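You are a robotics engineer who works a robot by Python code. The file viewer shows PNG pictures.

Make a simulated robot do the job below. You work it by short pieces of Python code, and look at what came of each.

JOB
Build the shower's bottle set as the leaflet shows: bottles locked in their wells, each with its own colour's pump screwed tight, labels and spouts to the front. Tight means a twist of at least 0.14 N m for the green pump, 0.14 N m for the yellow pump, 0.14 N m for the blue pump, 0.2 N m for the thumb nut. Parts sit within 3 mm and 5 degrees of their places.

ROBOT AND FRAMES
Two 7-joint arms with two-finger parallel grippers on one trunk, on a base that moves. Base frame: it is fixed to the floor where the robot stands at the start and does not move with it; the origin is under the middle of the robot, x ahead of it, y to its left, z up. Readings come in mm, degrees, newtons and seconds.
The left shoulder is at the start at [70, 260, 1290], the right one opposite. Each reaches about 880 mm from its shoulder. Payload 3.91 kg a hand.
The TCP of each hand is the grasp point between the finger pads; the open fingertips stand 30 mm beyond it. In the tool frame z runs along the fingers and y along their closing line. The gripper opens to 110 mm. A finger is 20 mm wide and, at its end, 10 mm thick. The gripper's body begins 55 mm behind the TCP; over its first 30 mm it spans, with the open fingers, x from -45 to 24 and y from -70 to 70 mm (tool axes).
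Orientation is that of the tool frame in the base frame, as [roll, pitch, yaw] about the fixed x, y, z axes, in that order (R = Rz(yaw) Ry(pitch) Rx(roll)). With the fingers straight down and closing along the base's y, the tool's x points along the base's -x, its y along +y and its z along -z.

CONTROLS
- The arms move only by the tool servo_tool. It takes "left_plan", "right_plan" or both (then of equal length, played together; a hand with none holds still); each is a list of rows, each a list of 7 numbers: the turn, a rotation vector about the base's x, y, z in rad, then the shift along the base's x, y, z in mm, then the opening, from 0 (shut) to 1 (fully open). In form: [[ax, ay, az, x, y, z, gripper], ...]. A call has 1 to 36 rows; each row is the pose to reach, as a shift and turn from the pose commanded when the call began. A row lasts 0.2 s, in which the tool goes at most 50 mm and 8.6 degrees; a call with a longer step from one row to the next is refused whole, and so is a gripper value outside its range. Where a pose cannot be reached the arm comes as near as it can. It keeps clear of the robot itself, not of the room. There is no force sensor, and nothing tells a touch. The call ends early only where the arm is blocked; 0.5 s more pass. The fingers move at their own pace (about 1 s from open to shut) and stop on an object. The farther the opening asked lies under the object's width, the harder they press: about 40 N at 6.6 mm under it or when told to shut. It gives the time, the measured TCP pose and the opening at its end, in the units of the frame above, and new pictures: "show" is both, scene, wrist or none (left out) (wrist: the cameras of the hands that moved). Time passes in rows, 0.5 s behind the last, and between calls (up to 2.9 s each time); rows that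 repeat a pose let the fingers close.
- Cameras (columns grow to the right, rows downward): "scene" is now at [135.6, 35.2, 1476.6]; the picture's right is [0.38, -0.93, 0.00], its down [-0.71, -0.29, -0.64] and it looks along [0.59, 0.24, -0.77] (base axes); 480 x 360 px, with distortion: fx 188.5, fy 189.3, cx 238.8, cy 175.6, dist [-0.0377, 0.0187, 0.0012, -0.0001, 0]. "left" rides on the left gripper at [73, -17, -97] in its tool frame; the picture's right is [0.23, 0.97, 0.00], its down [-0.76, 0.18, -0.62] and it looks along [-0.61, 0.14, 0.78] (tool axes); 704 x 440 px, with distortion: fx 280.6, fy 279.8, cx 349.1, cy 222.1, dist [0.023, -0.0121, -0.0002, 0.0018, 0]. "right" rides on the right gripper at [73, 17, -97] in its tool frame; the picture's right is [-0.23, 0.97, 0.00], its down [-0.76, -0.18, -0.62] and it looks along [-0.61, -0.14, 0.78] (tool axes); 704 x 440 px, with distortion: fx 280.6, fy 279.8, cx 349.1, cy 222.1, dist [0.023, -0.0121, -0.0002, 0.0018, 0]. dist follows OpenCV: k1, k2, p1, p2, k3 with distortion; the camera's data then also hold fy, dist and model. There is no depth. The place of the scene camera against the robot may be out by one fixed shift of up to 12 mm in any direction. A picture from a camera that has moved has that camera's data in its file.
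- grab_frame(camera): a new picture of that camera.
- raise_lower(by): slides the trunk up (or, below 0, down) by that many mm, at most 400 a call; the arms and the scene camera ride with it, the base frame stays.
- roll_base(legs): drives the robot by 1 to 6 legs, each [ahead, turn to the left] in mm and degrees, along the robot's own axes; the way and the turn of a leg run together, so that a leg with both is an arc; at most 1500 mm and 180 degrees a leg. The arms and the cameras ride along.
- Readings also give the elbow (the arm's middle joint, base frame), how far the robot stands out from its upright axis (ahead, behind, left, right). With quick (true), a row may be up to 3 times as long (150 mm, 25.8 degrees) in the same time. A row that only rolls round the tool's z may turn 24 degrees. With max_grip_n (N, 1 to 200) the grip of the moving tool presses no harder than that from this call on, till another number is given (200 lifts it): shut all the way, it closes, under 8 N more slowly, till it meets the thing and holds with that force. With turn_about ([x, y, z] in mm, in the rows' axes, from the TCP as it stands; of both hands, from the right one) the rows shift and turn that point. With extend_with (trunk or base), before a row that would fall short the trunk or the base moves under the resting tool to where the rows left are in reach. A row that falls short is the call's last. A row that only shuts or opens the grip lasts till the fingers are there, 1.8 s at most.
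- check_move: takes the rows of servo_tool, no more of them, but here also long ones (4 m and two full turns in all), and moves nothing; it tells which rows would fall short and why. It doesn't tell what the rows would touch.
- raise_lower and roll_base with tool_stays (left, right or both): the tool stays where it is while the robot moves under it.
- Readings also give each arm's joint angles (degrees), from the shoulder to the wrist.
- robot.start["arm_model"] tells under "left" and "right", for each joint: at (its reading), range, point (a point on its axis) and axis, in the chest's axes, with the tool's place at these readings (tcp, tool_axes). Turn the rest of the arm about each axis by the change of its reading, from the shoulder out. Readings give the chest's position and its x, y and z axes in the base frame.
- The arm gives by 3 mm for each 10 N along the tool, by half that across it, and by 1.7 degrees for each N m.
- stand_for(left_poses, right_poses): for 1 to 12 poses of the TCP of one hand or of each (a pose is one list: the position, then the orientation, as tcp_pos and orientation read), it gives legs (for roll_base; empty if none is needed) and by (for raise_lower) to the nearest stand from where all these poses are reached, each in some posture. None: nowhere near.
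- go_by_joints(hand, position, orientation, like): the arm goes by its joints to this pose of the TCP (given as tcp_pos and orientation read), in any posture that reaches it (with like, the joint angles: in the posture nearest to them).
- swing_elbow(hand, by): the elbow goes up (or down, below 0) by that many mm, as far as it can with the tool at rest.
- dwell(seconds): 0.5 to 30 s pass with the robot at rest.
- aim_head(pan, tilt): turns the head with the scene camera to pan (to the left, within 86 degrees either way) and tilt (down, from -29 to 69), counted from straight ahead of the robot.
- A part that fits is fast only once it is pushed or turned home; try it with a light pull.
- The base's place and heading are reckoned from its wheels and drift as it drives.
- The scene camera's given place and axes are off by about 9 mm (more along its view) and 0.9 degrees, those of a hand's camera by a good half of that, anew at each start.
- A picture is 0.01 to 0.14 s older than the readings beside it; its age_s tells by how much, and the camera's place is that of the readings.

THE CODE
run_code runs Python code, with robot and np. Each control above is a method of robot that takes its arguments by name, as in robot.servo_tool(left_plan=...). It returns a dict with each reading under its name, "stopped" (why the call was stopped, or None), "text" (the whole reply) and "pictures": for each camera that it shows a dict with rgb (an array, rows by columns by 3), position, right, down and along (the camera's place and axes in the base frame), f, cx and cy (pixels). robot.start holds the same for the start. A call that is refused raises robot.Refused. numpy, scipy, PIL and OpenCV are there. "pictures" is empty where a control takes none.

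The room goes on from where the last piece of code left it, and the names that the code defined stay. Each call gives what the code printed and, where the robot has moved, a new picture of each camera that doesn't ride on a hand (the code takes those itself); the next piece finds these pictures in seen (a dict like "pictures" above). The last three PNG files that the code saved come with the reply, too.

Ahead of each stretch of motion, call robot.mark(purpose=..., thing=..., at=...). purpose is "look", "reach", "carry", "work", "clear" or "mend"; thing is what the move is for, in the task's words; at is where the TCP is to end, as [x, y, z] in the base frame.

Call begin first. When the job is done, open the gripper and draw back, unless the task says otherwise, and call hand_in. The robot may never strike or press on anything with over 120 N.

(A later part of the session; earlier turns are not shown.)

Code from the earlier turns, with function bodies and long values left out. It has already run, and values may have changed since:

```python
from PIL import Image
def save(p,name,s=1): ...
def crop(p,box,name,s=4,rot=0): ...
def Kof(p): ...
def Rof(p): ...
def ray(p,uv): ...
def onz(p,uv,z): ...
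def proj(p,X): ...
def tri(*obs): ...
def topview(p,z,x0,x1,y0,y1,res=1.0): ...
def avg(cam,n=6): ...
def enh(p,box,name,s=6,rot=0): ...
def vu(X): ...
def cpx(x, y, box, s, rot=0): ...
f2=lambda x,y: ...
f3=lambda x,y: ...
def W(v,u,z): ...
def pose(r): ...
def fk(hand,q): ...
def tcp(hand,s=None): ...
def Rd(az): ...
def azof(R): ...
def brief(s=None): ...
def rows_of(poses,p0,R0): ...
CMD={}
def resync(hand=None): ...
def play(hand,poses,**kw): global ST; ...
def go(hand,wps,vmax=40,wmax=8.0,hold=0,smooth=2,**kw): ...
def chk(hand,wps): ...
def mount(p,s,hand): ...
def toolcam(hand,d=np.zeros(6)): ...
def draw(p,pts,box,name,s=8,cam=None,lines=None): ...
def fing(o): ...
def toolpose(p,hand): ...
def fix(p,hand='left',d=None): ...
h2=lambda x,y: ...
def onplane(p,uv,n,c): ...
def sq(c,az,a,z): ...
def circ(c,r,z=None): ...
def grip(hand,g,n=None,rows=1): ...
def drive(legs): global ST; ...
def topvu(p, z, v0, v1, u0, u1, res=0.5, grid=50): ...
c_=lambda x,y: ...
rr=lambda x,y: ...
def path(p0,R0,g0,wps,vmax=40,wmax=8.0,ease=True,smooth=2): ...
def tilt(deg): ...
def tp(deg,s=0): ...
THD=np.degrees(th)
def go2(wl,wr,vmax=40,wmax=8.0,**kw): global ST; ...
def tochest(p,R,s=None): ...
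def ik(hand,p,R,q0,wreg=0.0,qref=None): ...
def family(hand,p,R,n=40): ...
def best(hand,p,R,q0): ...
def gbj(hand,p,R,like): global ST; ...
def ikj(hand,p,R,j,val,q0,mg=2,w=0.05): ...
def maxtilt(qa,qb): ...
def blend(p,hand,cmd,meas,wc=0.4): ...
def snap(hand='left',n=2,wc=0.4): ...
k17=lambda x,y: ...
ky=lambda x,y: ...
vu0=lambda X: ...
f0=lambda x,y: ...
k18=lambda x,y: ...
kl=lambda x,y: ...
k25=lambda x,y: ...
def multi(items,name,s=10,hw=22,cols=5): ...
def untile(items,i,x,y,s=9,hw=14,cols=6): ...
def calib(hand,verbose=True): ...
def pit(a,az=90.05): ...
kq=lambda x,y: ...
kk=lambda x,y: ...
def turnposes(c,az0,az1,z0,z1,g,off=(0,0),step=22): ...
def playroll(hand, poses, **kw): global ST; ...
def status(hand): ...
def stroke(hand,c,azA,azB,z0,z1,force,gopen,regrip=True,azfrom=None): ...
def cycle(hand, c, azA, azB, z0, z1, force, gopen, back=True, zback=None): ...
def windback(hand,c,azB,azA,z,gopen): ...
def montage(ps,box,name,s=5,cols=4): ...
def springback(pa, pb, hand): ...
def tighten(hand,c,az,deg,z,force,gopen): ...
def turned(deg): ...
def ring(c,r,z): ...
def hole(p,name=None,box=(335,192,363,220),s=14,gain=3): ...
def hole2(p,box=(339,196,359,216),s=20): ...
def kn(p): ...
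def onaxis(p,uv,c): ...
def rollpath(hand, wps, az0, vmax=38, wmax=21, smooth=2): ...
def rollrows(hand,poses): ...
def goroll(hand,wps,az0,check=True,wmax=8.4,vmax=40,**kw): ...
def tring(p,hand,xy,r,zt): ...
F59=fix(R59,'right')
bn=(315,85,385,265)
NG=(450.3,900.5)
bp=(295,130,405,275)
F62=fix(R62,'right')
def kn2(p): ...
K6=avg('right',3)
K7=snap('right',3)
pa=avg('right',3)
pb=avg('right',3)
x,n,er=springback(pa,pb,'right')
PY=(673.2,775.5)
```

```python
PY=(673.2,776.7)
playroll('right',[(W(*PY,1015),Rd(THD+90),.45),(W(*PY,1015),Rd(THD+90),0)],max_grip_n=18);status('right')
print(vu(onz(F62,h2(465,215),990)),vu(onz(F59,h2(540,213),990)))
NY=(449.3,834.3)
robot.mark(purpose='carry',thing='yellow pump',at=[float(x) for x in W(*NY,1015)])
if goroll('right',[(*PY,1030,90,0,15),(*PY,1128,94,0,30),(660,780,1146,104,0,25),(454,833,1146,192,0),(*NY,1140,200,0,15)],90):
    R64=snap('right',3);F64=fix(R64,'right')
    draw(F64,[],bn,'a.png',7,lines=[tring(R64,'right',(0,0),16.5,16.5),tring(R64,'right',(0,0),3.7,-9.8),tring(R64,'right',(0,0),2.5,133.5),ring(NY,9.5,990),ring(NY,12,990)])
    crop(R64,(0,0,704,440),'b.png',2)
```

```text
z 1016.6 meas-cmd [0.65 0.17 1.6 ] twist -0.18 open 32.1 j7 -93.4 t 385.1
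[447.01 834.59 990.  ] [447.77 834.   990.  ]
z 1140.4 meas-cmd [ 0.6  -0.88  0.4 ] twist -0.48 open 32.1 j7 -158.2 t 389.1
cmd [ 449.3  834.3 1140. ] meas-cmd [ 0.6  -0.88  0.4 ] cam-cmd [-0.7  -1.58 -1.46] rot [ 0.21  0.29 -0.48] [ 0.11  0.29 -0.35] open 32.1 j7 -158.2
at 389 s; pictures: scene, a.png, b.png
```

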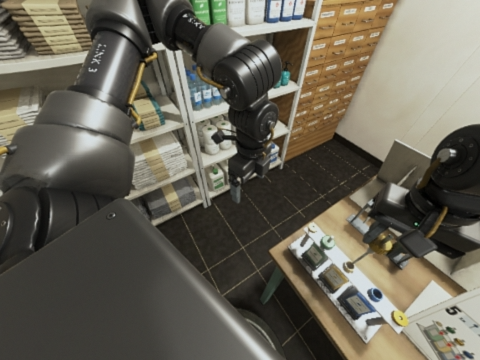

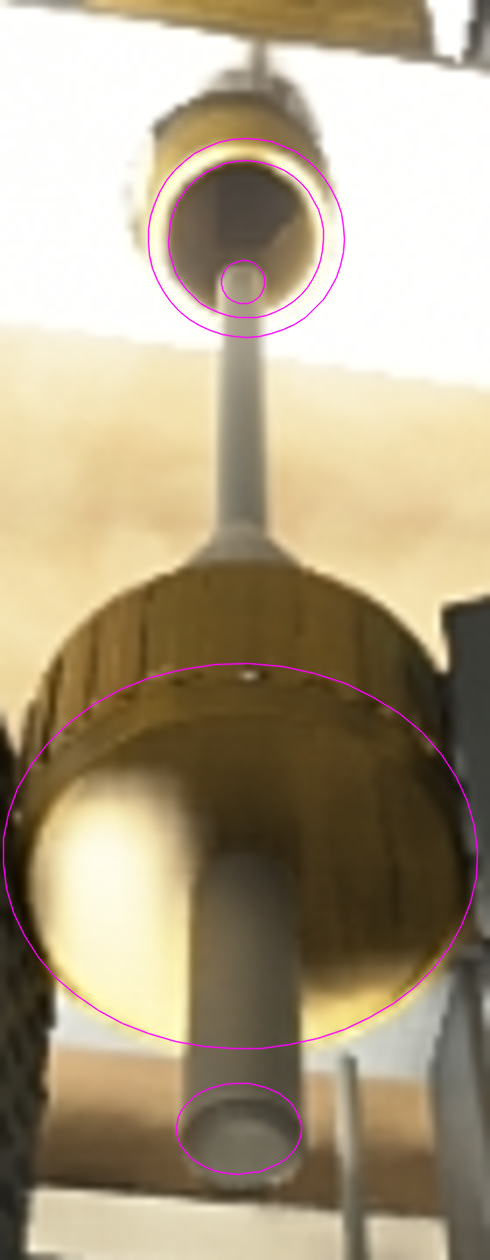

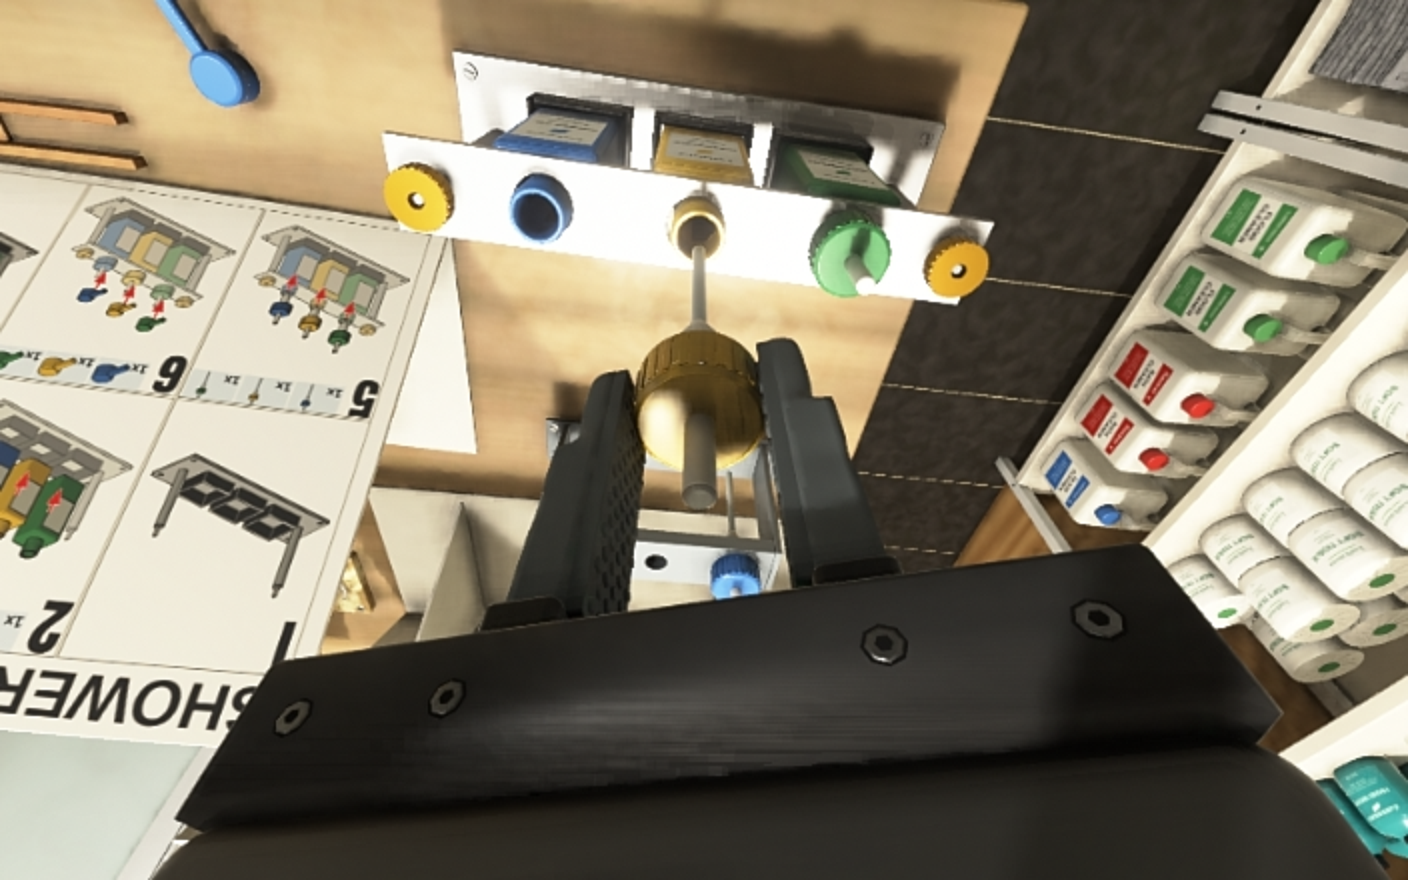

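```python
NY=(449.2,833.9)
goroll('right',[(*NY,1110,200,0,15),(*NY,1045,201,0,25),(*NY,1026,202,0,10),(*NY,1015,202,0,4)],200,check=False)
R65=snap('right',3);F65=fix(R65,'right')
draw(F65,[],bp,'a.png',7,lines=[tring(R65,'right',(0,0),16.5,16.5),tring(R65,'right',(0,0),3.7,-9.8),ring(NY,12,974.5)])
```

```text
z 1018.7 meas-cmd [ 0.12 -1.    3.7 ] twist -0.58 open 32.1 j7 -159.7 t 391.7
cmd [ 449.2  833.9 1015. ] meas-cmd [ 0.12 -1.    3.7 ] cam-cmd [-0.44 -0.58  3.08] rot [ 0.22 -0.02 -0.58] [ 0.14 -0.04 -0.45] open 32.1 j7 -159.7
at 392 s; pictures: scene, a.png
```

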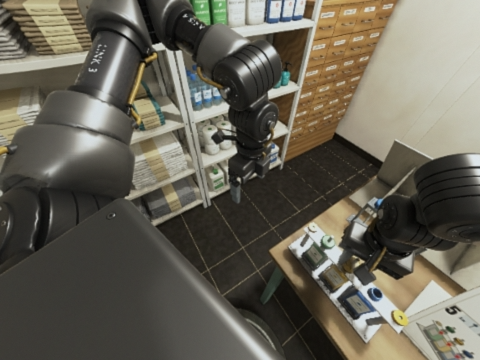

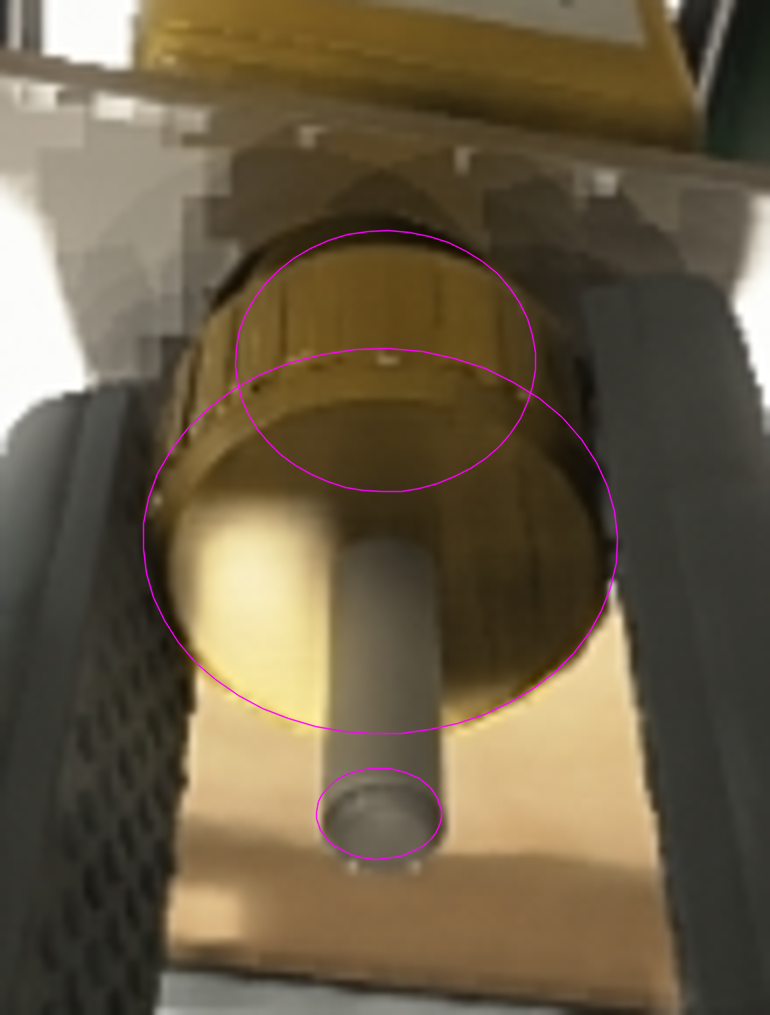

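```python
def rundown(c):
    out=[]
    playroll('right',turnposes(c,202,-129,1015,1012.5,0,step=23.8));status('right');out.append(snap('right',2))
    if tcp('right')[0][2]>1017.8: print('did not sink');return out
    for zg,z0,z1 in ((1014,1013.5,1011),(1011.2,1011,1008.3)):
        windback('right',c,-129,204,zg,.39)
        playroll('right',[(W(*c,zg),Rd(THD+204),0)],max_grip_n=18);out.append(avg('right',2))
        playroll('right',turnposes(c,204,-129,z0,z1,0,step=23.8));status('right');out.append(snap('right',2))
    return out
robot.mark(purpose='work',thing='yellow pump',at=[float(x) for x in W(*NY,1008)])
KY=rundown(NY)
ims=[kn2(p) for p in [R65]+KY]
while len(ims)<6: ims.append(ims[0]*0)
Image.fromarray(np.hstack([np.vstack(ims[0:2]),np.vstack(ims[2:4]),np.vstack(ims[4:6])])).resize((1680,667)).save('a.png')
```

```text
z 1016.1 meas-cmd [-0.52 -0.51  3.6 ] twist -0.28 open 32.1 j7 168.7 t 395.0
cmd [ 449.2  833.9 1012.5] meas-cmd [-0.52 -0.51  3.6 ] cam-cmd [ 0.27 -1.42  2.86] rot [ 0.06  0.08 -0.28] [-0.    0.14 -0.35] open 32.1 j7 168.7
z 1012.3 meas-cmd [ 0.74 -0.19  1.3 ] twist -0.28 open 32.4 j7 168.3 t 403.2
cmd [ 449.2  833.9 1011. ] meas-cmd [ 0.74 -0.19  1.3 ] cam-cmd [-0.61 -1.53 -0.  ] rot [-0.23  0.19 -0.28] [-0.06  0.34 -0.22] open 32.4 j7 168.3
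z 1008.5 meas-cmd [-0.64 -0.69  0.2 ] twist -0.18 open 31.8 j7 168.1 t 411.4
cmd [ 449.2  833.9 1008.3] meas-cmd [-0.64 -0.69  0.2 ] cam-cmd [-0.18 -1.17  0.74] rot [-0.03  0.28 -0.18] [-0.13  0.24 -0.21] open 31.8 j7 168.1
at 411 s; pictures: scene, a.png
```

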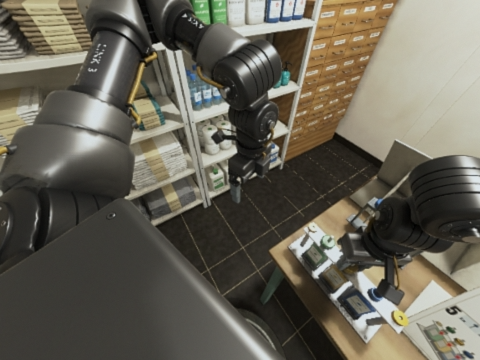

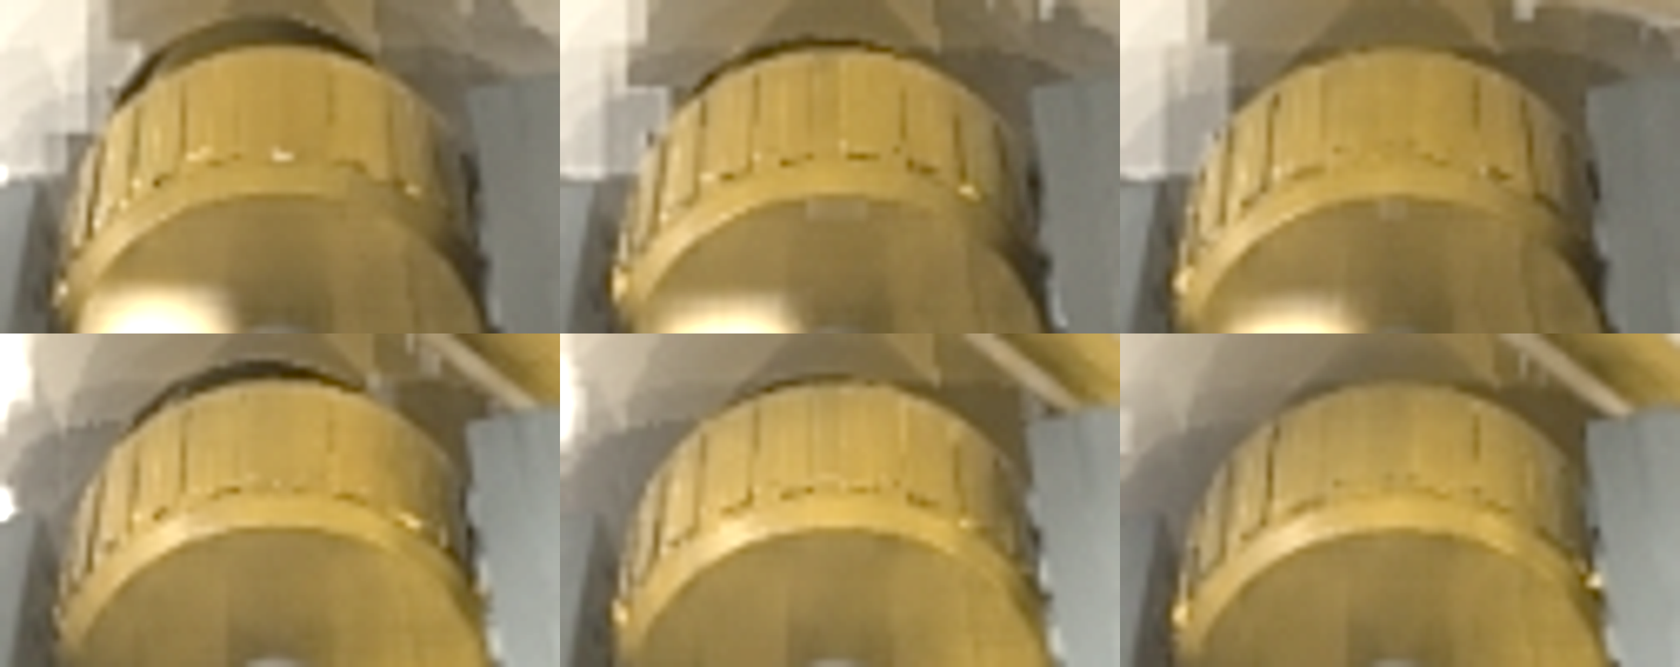

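```python
def laststroke(c,a0=195,a1=82.5):
    windback('right',c,-129,a0,1008.8,.39)
    playroll('right',[(W(*c,1008.8),Rd(THD+a0),0)],max_grip_n=18);status('right');k0=avg('right',3)
    playroll('right',turnposes(c,a0,a1,1008.6,1007.8,0,step=14.1));status('right');k1=snap('right',3)
    Image.fromarray(np.vstack([kn2(k0),kn2(k1)])).save('a.png');return k0,k1
k0,k1=laststroke(NY)
```

```text
z 1009.3 meas-cmd [0.29 0.18 0.5 ] twist -0.28 open 32.3 j7 -153.4 t 416.2
z 1007.5 meas-cmd [ 1.1   0.17 -0.3 ] twist -0.08 open 32.4 j7 -41.6 t 418.4
cmd [ 449.2  833.9 1007.8] meas-cmd [ 1.1   0.17 -0.3 ] cam-cmd [ 0.48 -0.18  0.26] rot [ 0.17 -0.22 -0.08] [ 0.24 -0.1  -0.  ] open 32.4 j7 -41.6
at 418 s; pictures: scene, a.png
```

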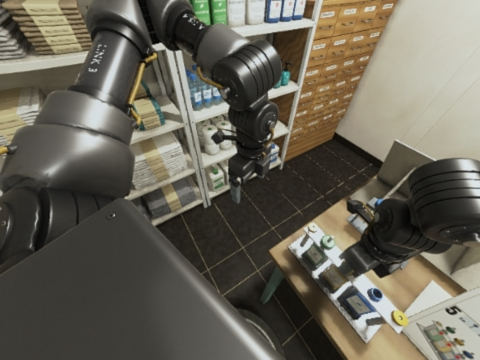

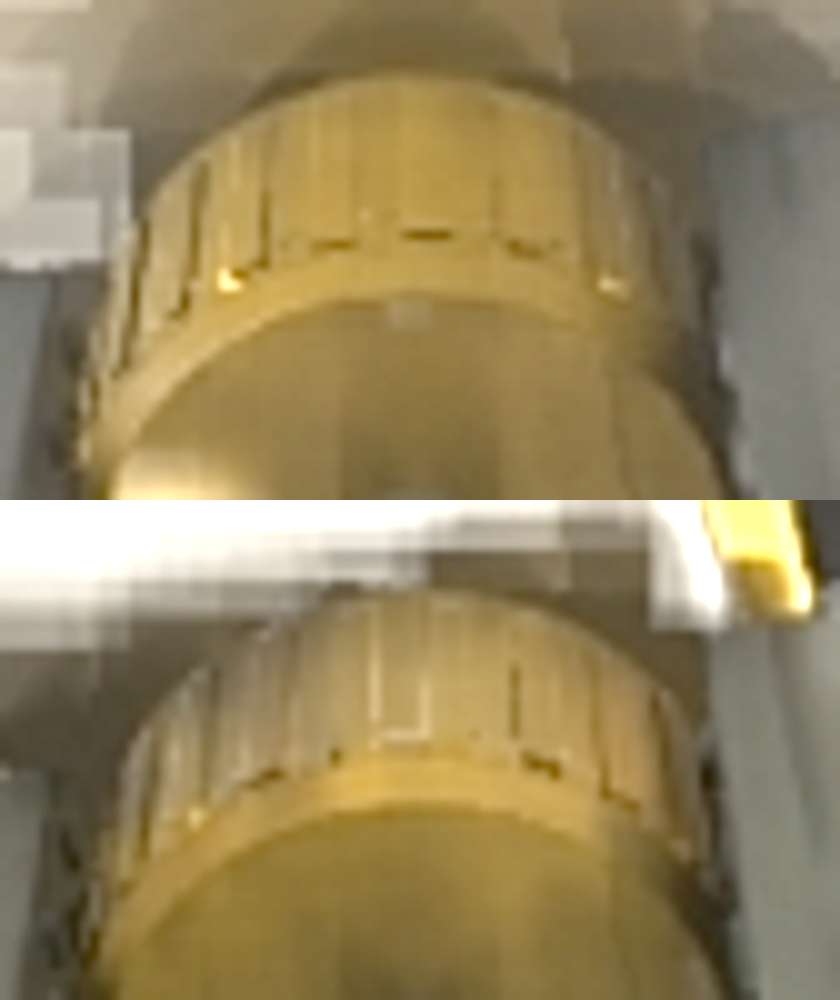

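```python
def finish(c,a0=82.5):
    playroll('right',turnposes(c,a0,a0-22.5,1007.8,1007.8,0,step=7.6));status('right');pa=avg('right',3)
    playroll('right',[(*CMD['right'],.41)]);status('right');pb=avg('right',3)
    x,n,er=springback(pa,pb,'right');print(x,n,er,'torque',-x[5]/1.7)
    Image.fromarray(np.vstack([kn2(pa),kn2(pb)])).save('a.png');crop(pb,(0,0,704,440),'b.png',2);return pa,pb
pa,pb=finish(NY)
```

```text
z 1007.6 meas-cmd [ 1.3   0.14 -0.2 ] twist 0.22 open 32.3 j7 -19.6 t 419.5
z 1007.4 meas-cmd [ 1.3   0.14 -0.4 ] twist -0.18 open 45.2 j7 -19.2 t 420.0
[ 0.98 -0.67  0.23  0.08  0.26 -0.73] 177 0.6477737531941443 torque 0.4277366291992179
at 420 s; pictures: scene, a.png, b.png
```

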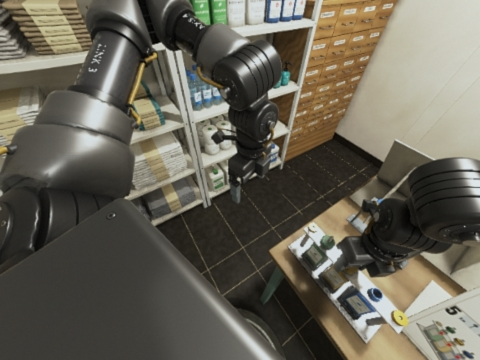

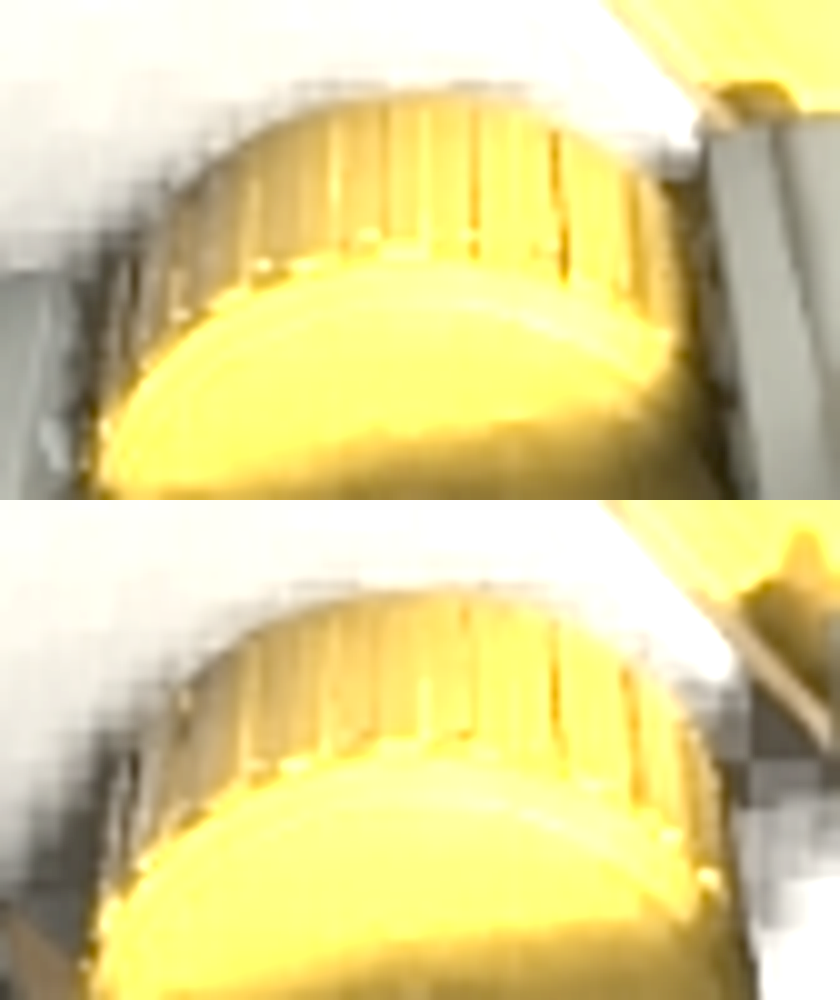

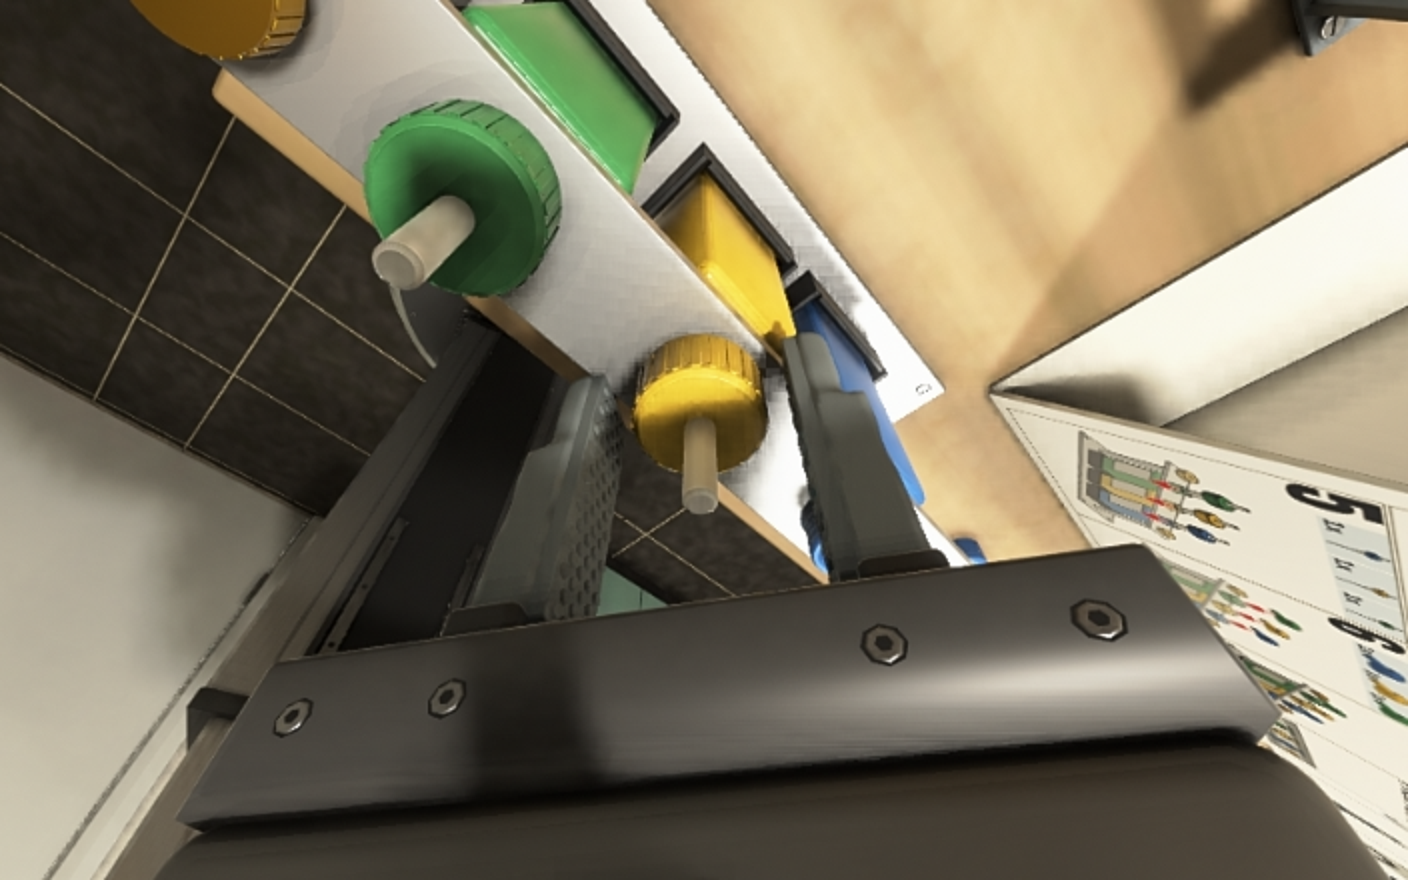

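```python
PB=(673.9,885.5)
robot.mark(purpose='reach',thing='blue pump',at=[float(x) for x in W(*PB,1015)])
if goroll('right',[(*NY,1058,62,.41,25),(475,840,1070,66,.45),(660,882,1070,89,.45),(*PB,1055,90,.45,20),(*PB,1015,90,.45,16)],60):
    R66=snap('right',3);F66=fix(R66,'right')
    draw(F66,[],bp,'a.png',7,lines=[tring(R66,'right',(0,0),16.5,16.5),tring(R66,'right',(0,0),16.5,33),tring(R66,'right',(0,0),3.7,-9.8)])
```

```text
z 1015.6 meas-cmd [ 0.02 -0.49  0.6 ] twist -0.38 open 49.3 j7 -94.5 t 423.1
cmd [ 673.9  885.5 1015. ] meas-cmd [ 0.02 -0.49  0.6 ] cam-cmd [ 1.12 -0.97  0.12] rot [ 0.1  -0.1  -0.38] [ 0.17 -0.2  -0.35] open 49.3 j7 -94.5
at 423 s; pictures: scene, a.png
```

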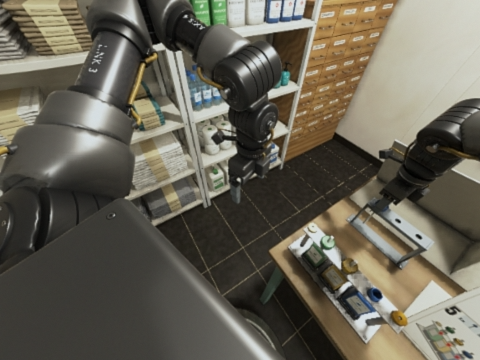

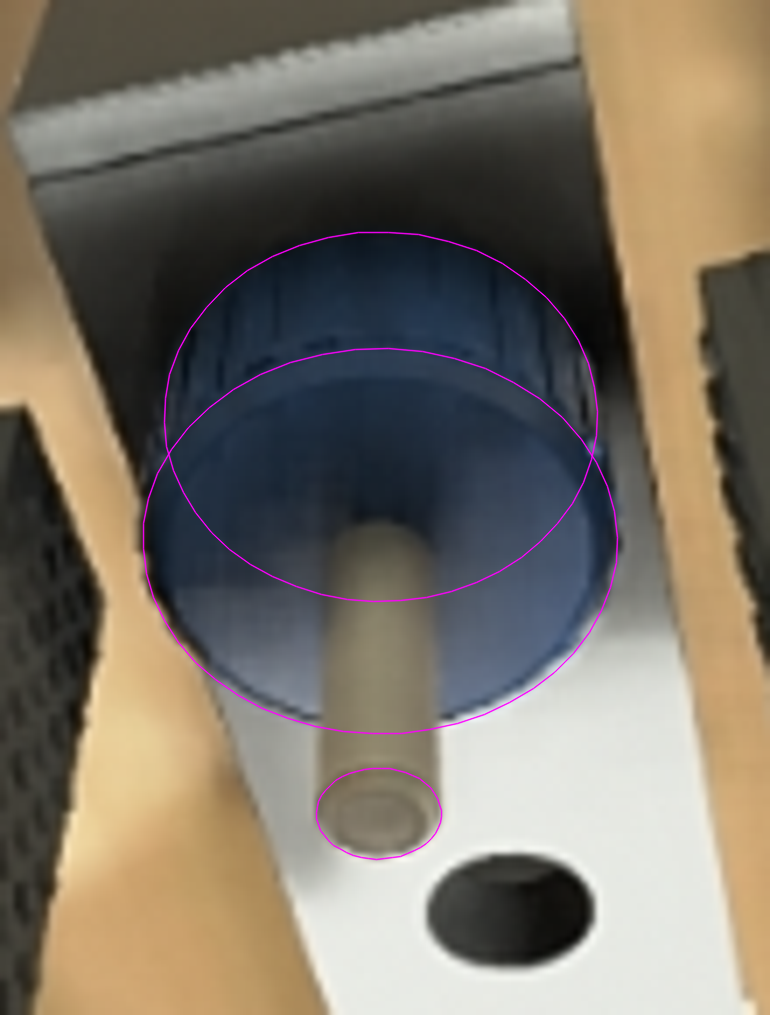

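```python
grip('right',0,18);status('right')
NB=(448.9,765.7)
robot.mark(purpose='carry',thing='blue pump',at=[float(x) for x in W(*NB,1015)])
if goroll('right',[(*PB,1030,90,0,15),(*PB,1128,98,0,30),(660,879,1146,108,0,25),(454,768,1146,192,0),(*NB,1140,200,0,15)],90):
    R67=snap('right',3);F67=fix(R67,'right')
    draw(F67,[],bn,'a.png',7,lines=[tring(R67,'right',(0,0),16.5,16.5),tring(R67,'right',(0,0),3.7,-9.8),tring(R67,'right',(0,0),2.5,133.5),ring(NB,9.5,990),ring(NB,12,990)])
    crop(R67,(0,0,704,440),'b.png',2);brief()
```

```text
z 1013.8 meas-cmd [ 1.32  0.13 -1.2 ] twist -0.38 open 32.3 j7 -94.6 t 424.5
z 1140.8 meas-cmd [ 0.94 -0.6   0.8 ] twist -0.18 open 32.3 j7 -159.4 t 428.6
cmd [ 448.9  765.7 1140. ] meas-cmd [ 0.94 -0.6   0.8 ] cam-cmd [ 0.18  0.01 -0.69] rot [ 0.28  0.1  -0.18] [ 0.27  0.18 -0.05] open 32.3 j7 -159.4
left vu [ 349.25 1118.94 1085.5 ] az 107.62 zaxis [ 0.04 -0.09] open 98.8 q [122.7, 36.8, -116.3, 137.2, -67.3, 13.5, 97.5]
right vu [ 449.84  765.1  1140.8 ] az 199.82 zaxis [-0.14  0.26] open 32.3 q [135.0, 16.1, -117.8, 131.7, -51.2, 23.6, -159.4]
t 428.6 stopped None base (array([ 51.86, 770.37]), np.float64(17.617619052924525)) chest z 1269.4 {}
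at 429 s; pictures: scene, a.png, b.png
```

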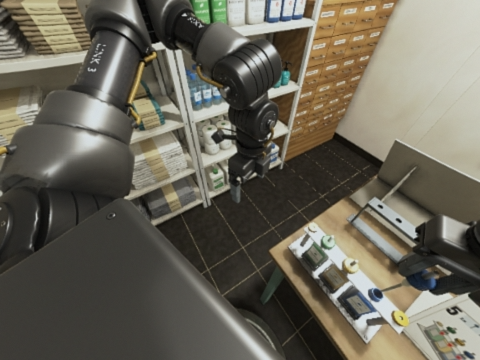

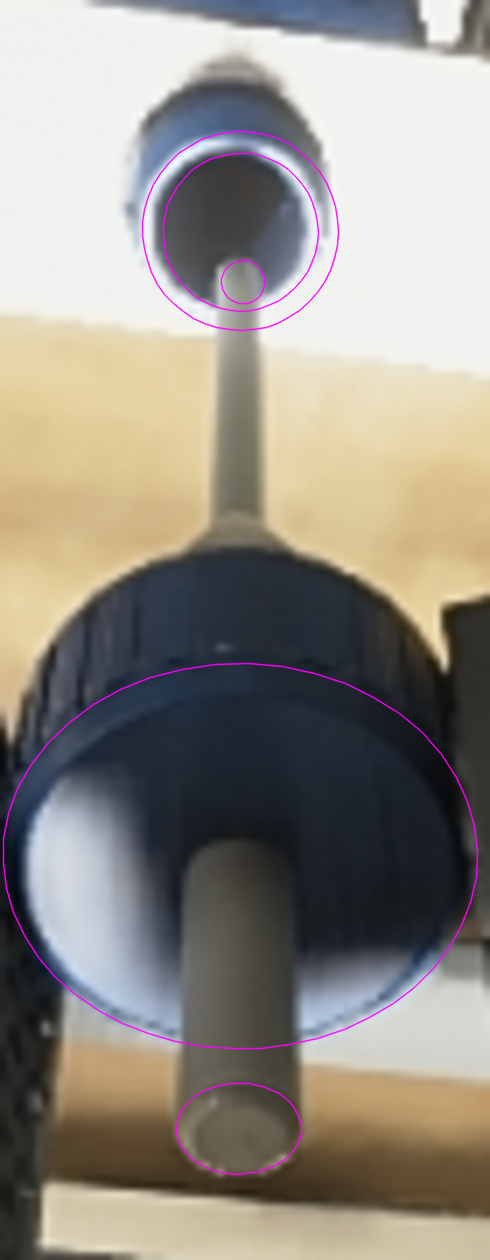

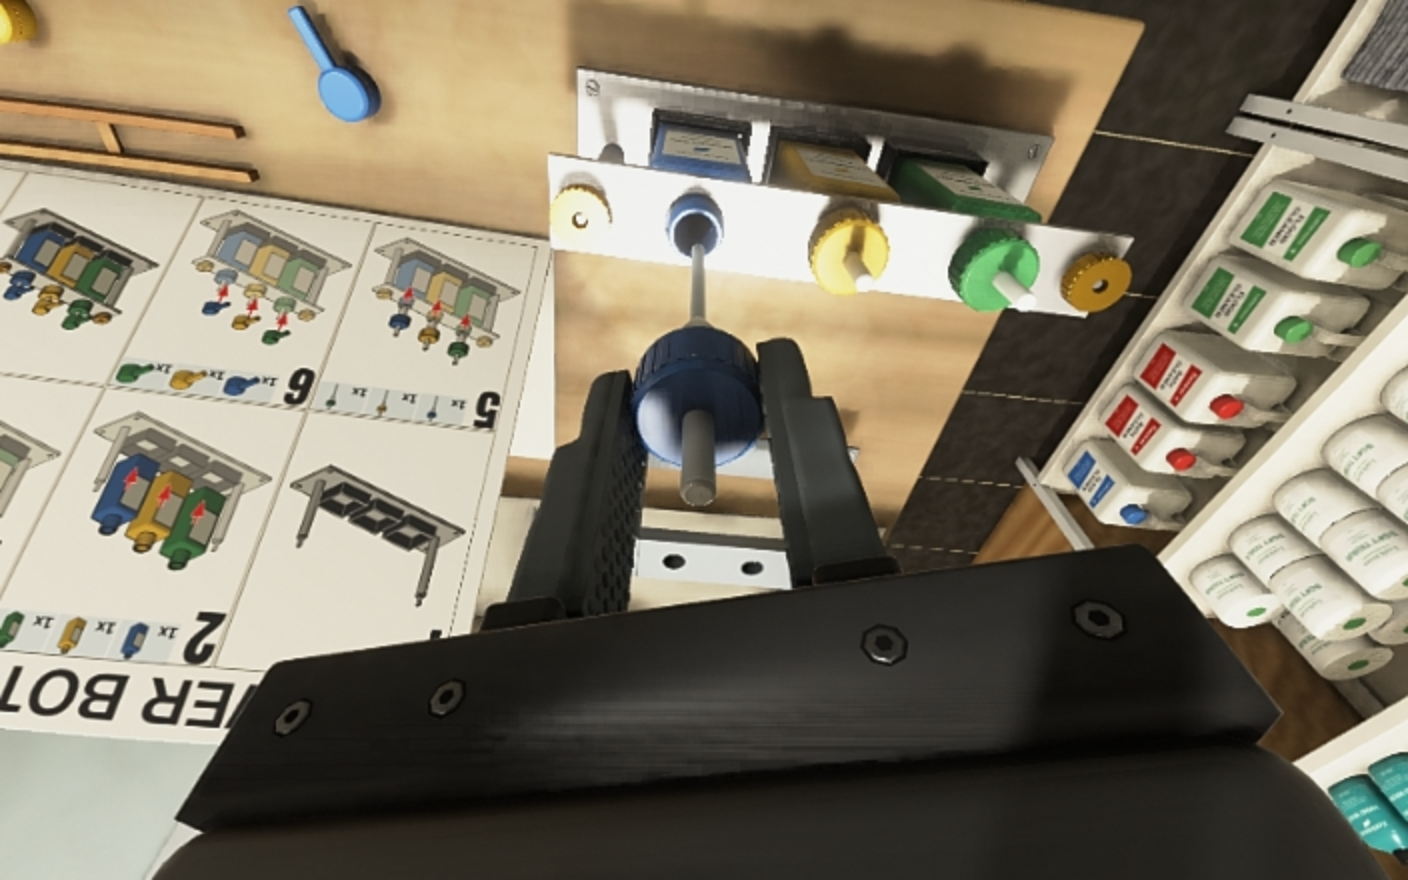

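```python
print(vu(onz(F67,cpx(230,228,bn,7),990)))
NB=(448.7,764.8)
goroll('right',[(*NB,1110,200,0,15),(*NB,1045,201,0,25),(*NB,1026,202,0,10),(*NB,1015,202,0,4)],200,check=False)
R68=snap('right',3);F68=fix(R68,'right')
draw(F68,[],bp,'a.png',7,lines=[tring(R68,'right',(0,0),16.5,16.5),tring(R68,'right',(0,0),3.7,-9.8),ring(NB,12,974.5)])
```

```text
[448.37 764.4  990.  ]
z 1018.3 meas-cmd [0.11 0.15 3.3 ] twist -0.38 open 32.3 j7 -161.4 t 431.0
cmd [ 448.7  764.8 1015. ] meas-cmd [0.11 0.15 3.3 ] cam-cmd [ 1.34 -0.88  2.34] rot [ 0.02  0.22 -0.38] [-0.    0.28 -0.42] open 32.3 j7 -161.4
at 431 s; pictures: scene, a.png
```

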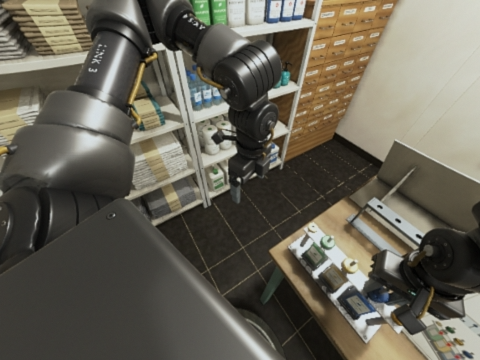

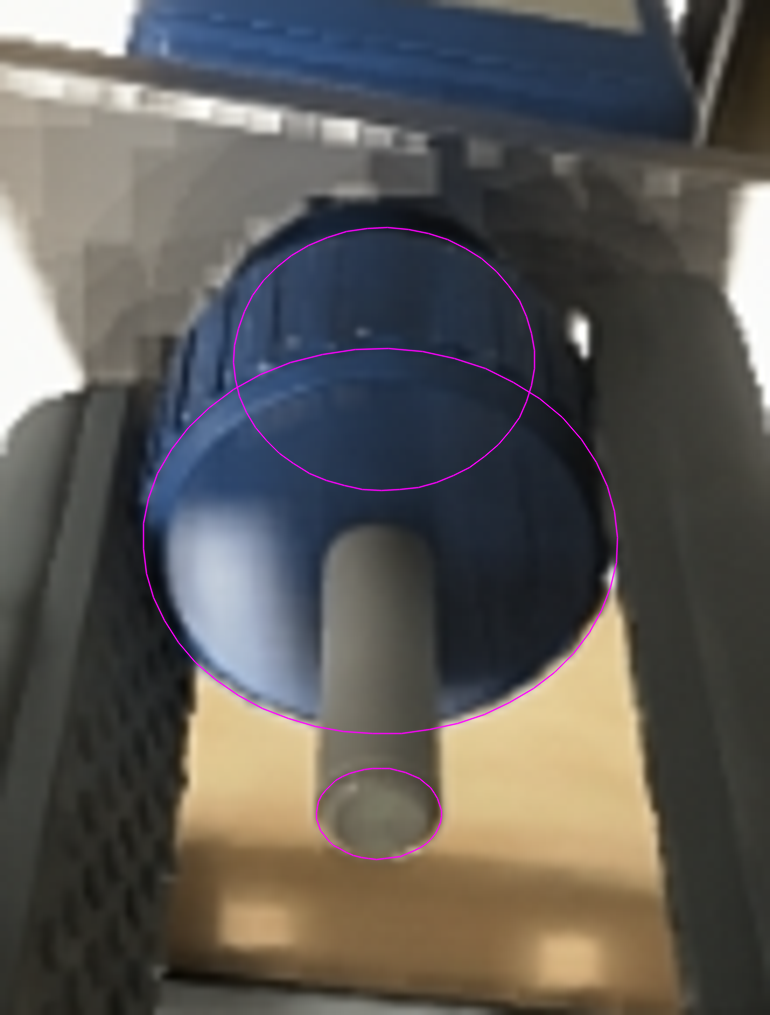

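```python
robot.mark(purpose='work',thing='blue pump',at=[float(x) for x in W(*NB,1008)])
KB=rundown(NB)
ims=[kn2(p) for p in [R68]+KB]
while len(ims)<6: ims.append(ims[0]*0)
Image.fromarray(np.hstack([np.vstack(ims[0:2]),np.vstack(ims[2:4]),np.vstack(ims[4:6])])).resize((1680,667)).save('c.png')
if len(KB)==5: k0,k1=laststroke(NB)
```

```text
z 1016.1 meas-cmd [1.03 0.21 3.6 ] twist -0.08 open 32.3 j7 169.2 t 434.3
cmd [ 448.7  764.8 1012.5] meas-cmd [1.03 0.21 3.6 ] cam-cmd [-0.07 -1.11  3.03] rot [ 0.11  0.3  -0.08] [0.1  0.14 0.04] open 32.3 j7 169.2
z 1011.7 meas-cmd [-0.06  0.37  0.7 ] twist -0.38 open 32.2 j7 169.6 t 442.5
cmd [ 448.7  764.8 1011. ] meas-cmd [-0.06  0.37  0.7 ] cam-cmd [ 0.06 -1.06  1.56] rot [ 0.05  0.22 -0.38] [ 0.02  0.25 -0.26] open 32.2 j7 169.6
z 1010.2 meas-cmd [0.27 1.94 1.9 ] twist -0.38 open 31.8 j7 169.6 t 450.7
cmd [ 448.7  764.8 1008.3] meas-cmd [0.27 1.94 1.9 ] cam-cmd [-0.24 -1.01  0.44] rot [ 0.13  0.16 -0.38] [-0.21  0.19 -0.4 ] open 31.8 j7 169.6
z 1009.3 meas-cmd [-0.01  0.06  0.5 ] twist -0.08 open 32.2 j7 -154.8 t 455.6
z 1008.9 meas-cmd [ 0.   -1.25  1.1 ] twist 0.12 open 32.5 j7 -42.2 t 457.7
cmd [ 448.7  764.8 1007.8] meas-cmd [ 0.   -1.25  1.1 ] cam-cmd [-0.35 -1.55  0.65] rot [-0.11 -0.09  0.12] [-0.22 -0.05  0.1 ] open 32.5 j7 -42.2
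at 458 s; pictures: scene, c.png, a.png
```

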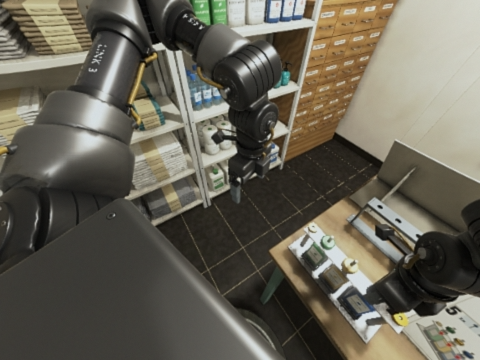

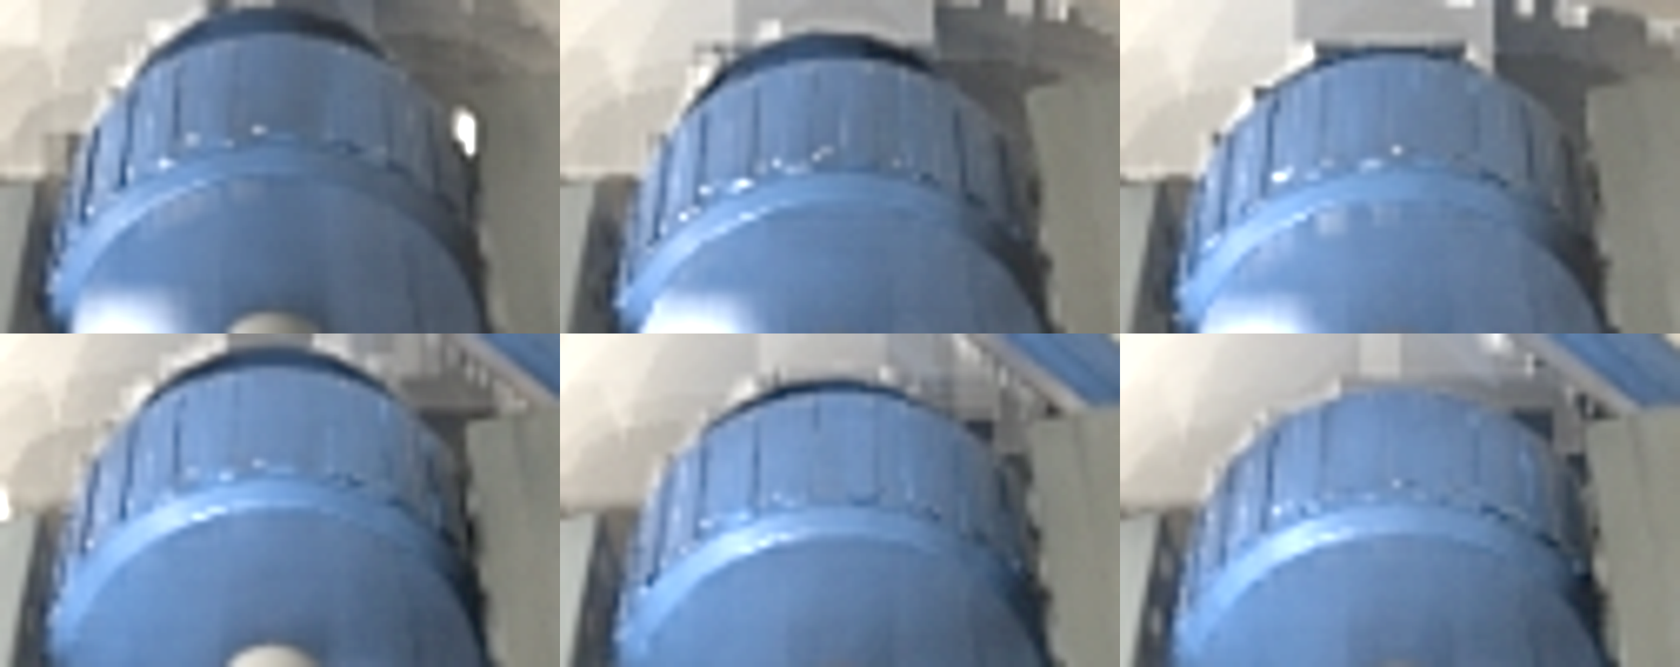

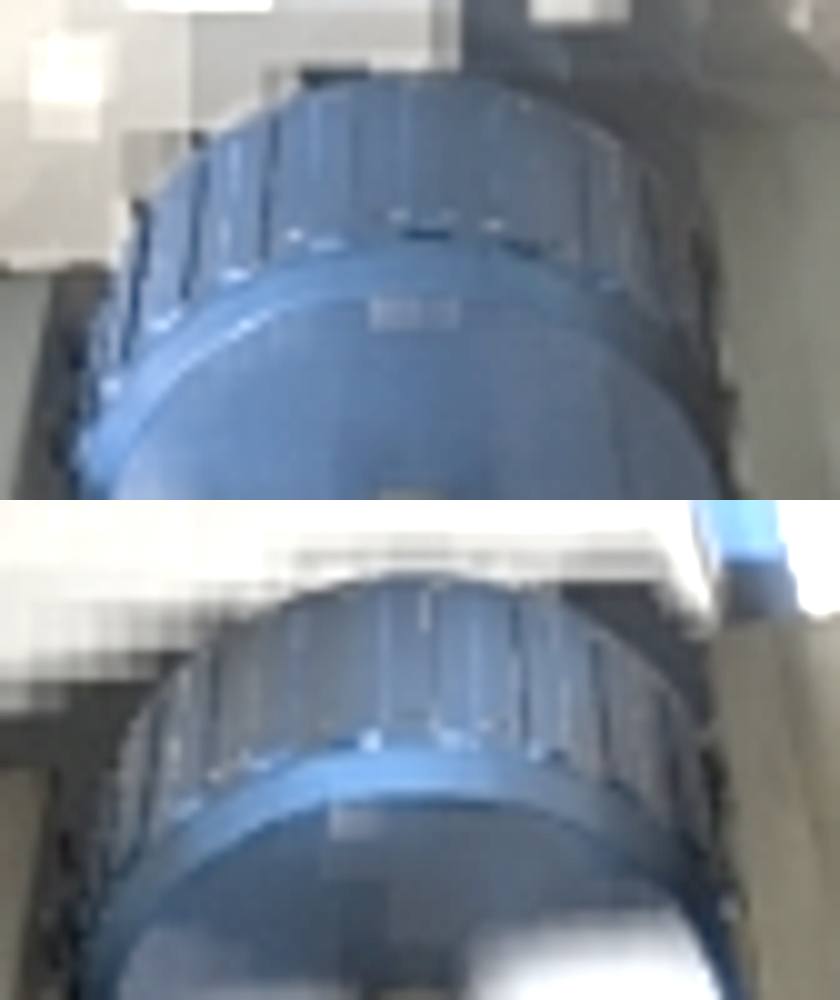

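```python
pa,pb=finish(NB)
R69=snap('right',3);brief()
```

```text
z 1009.0 meas-cmd [-0.07 -1.75  1.2 ] twist -0.18 open 32.3 j7 -19.6 t 458.6
z 1008.6 meas-cmd [ 0.19 -1.38  0.8 ] twist -0.38 open 45.3 j7 -19.1 t 459.3
[ 0.9   0.9  -0.25 -0.3   0.12 -0.6 ] 120 0.22320642169205485 torque 0.3519068355316148
cmd [ 448.7  764.8 1007.8] meas-cmd [ 0.19 -1.38  0.8 ] cam-cmd [ 1.4  -0.3   0.67] rot [-0.01 -0.22 -0.38] [-0.06 -0.21 -0.4 ] open 45.3 j7 -19.1
left vu [ 347.92 1118.13 1085.5 ] az 107.62 zaxis [ 0.04 -0.09] open 98.8 q [122.5, 36.8, -116.4, 137.2, -67.2, 13.2, 97.5]
right vu [ 448.89  763.42 1008.6 ] az 59.62 zaxis [0.22 0.02] open 45.3 q [116.6, 10.2, -126.0, 131.3, -50.6, 1.5, -19.1]
t 459.3 stopped None base (array([ 51.86, 770.37]), np.float64(17.617619052924525)) chest z 1270.7 {}
at 459 s; pictures: scene, a.png, b.png
```

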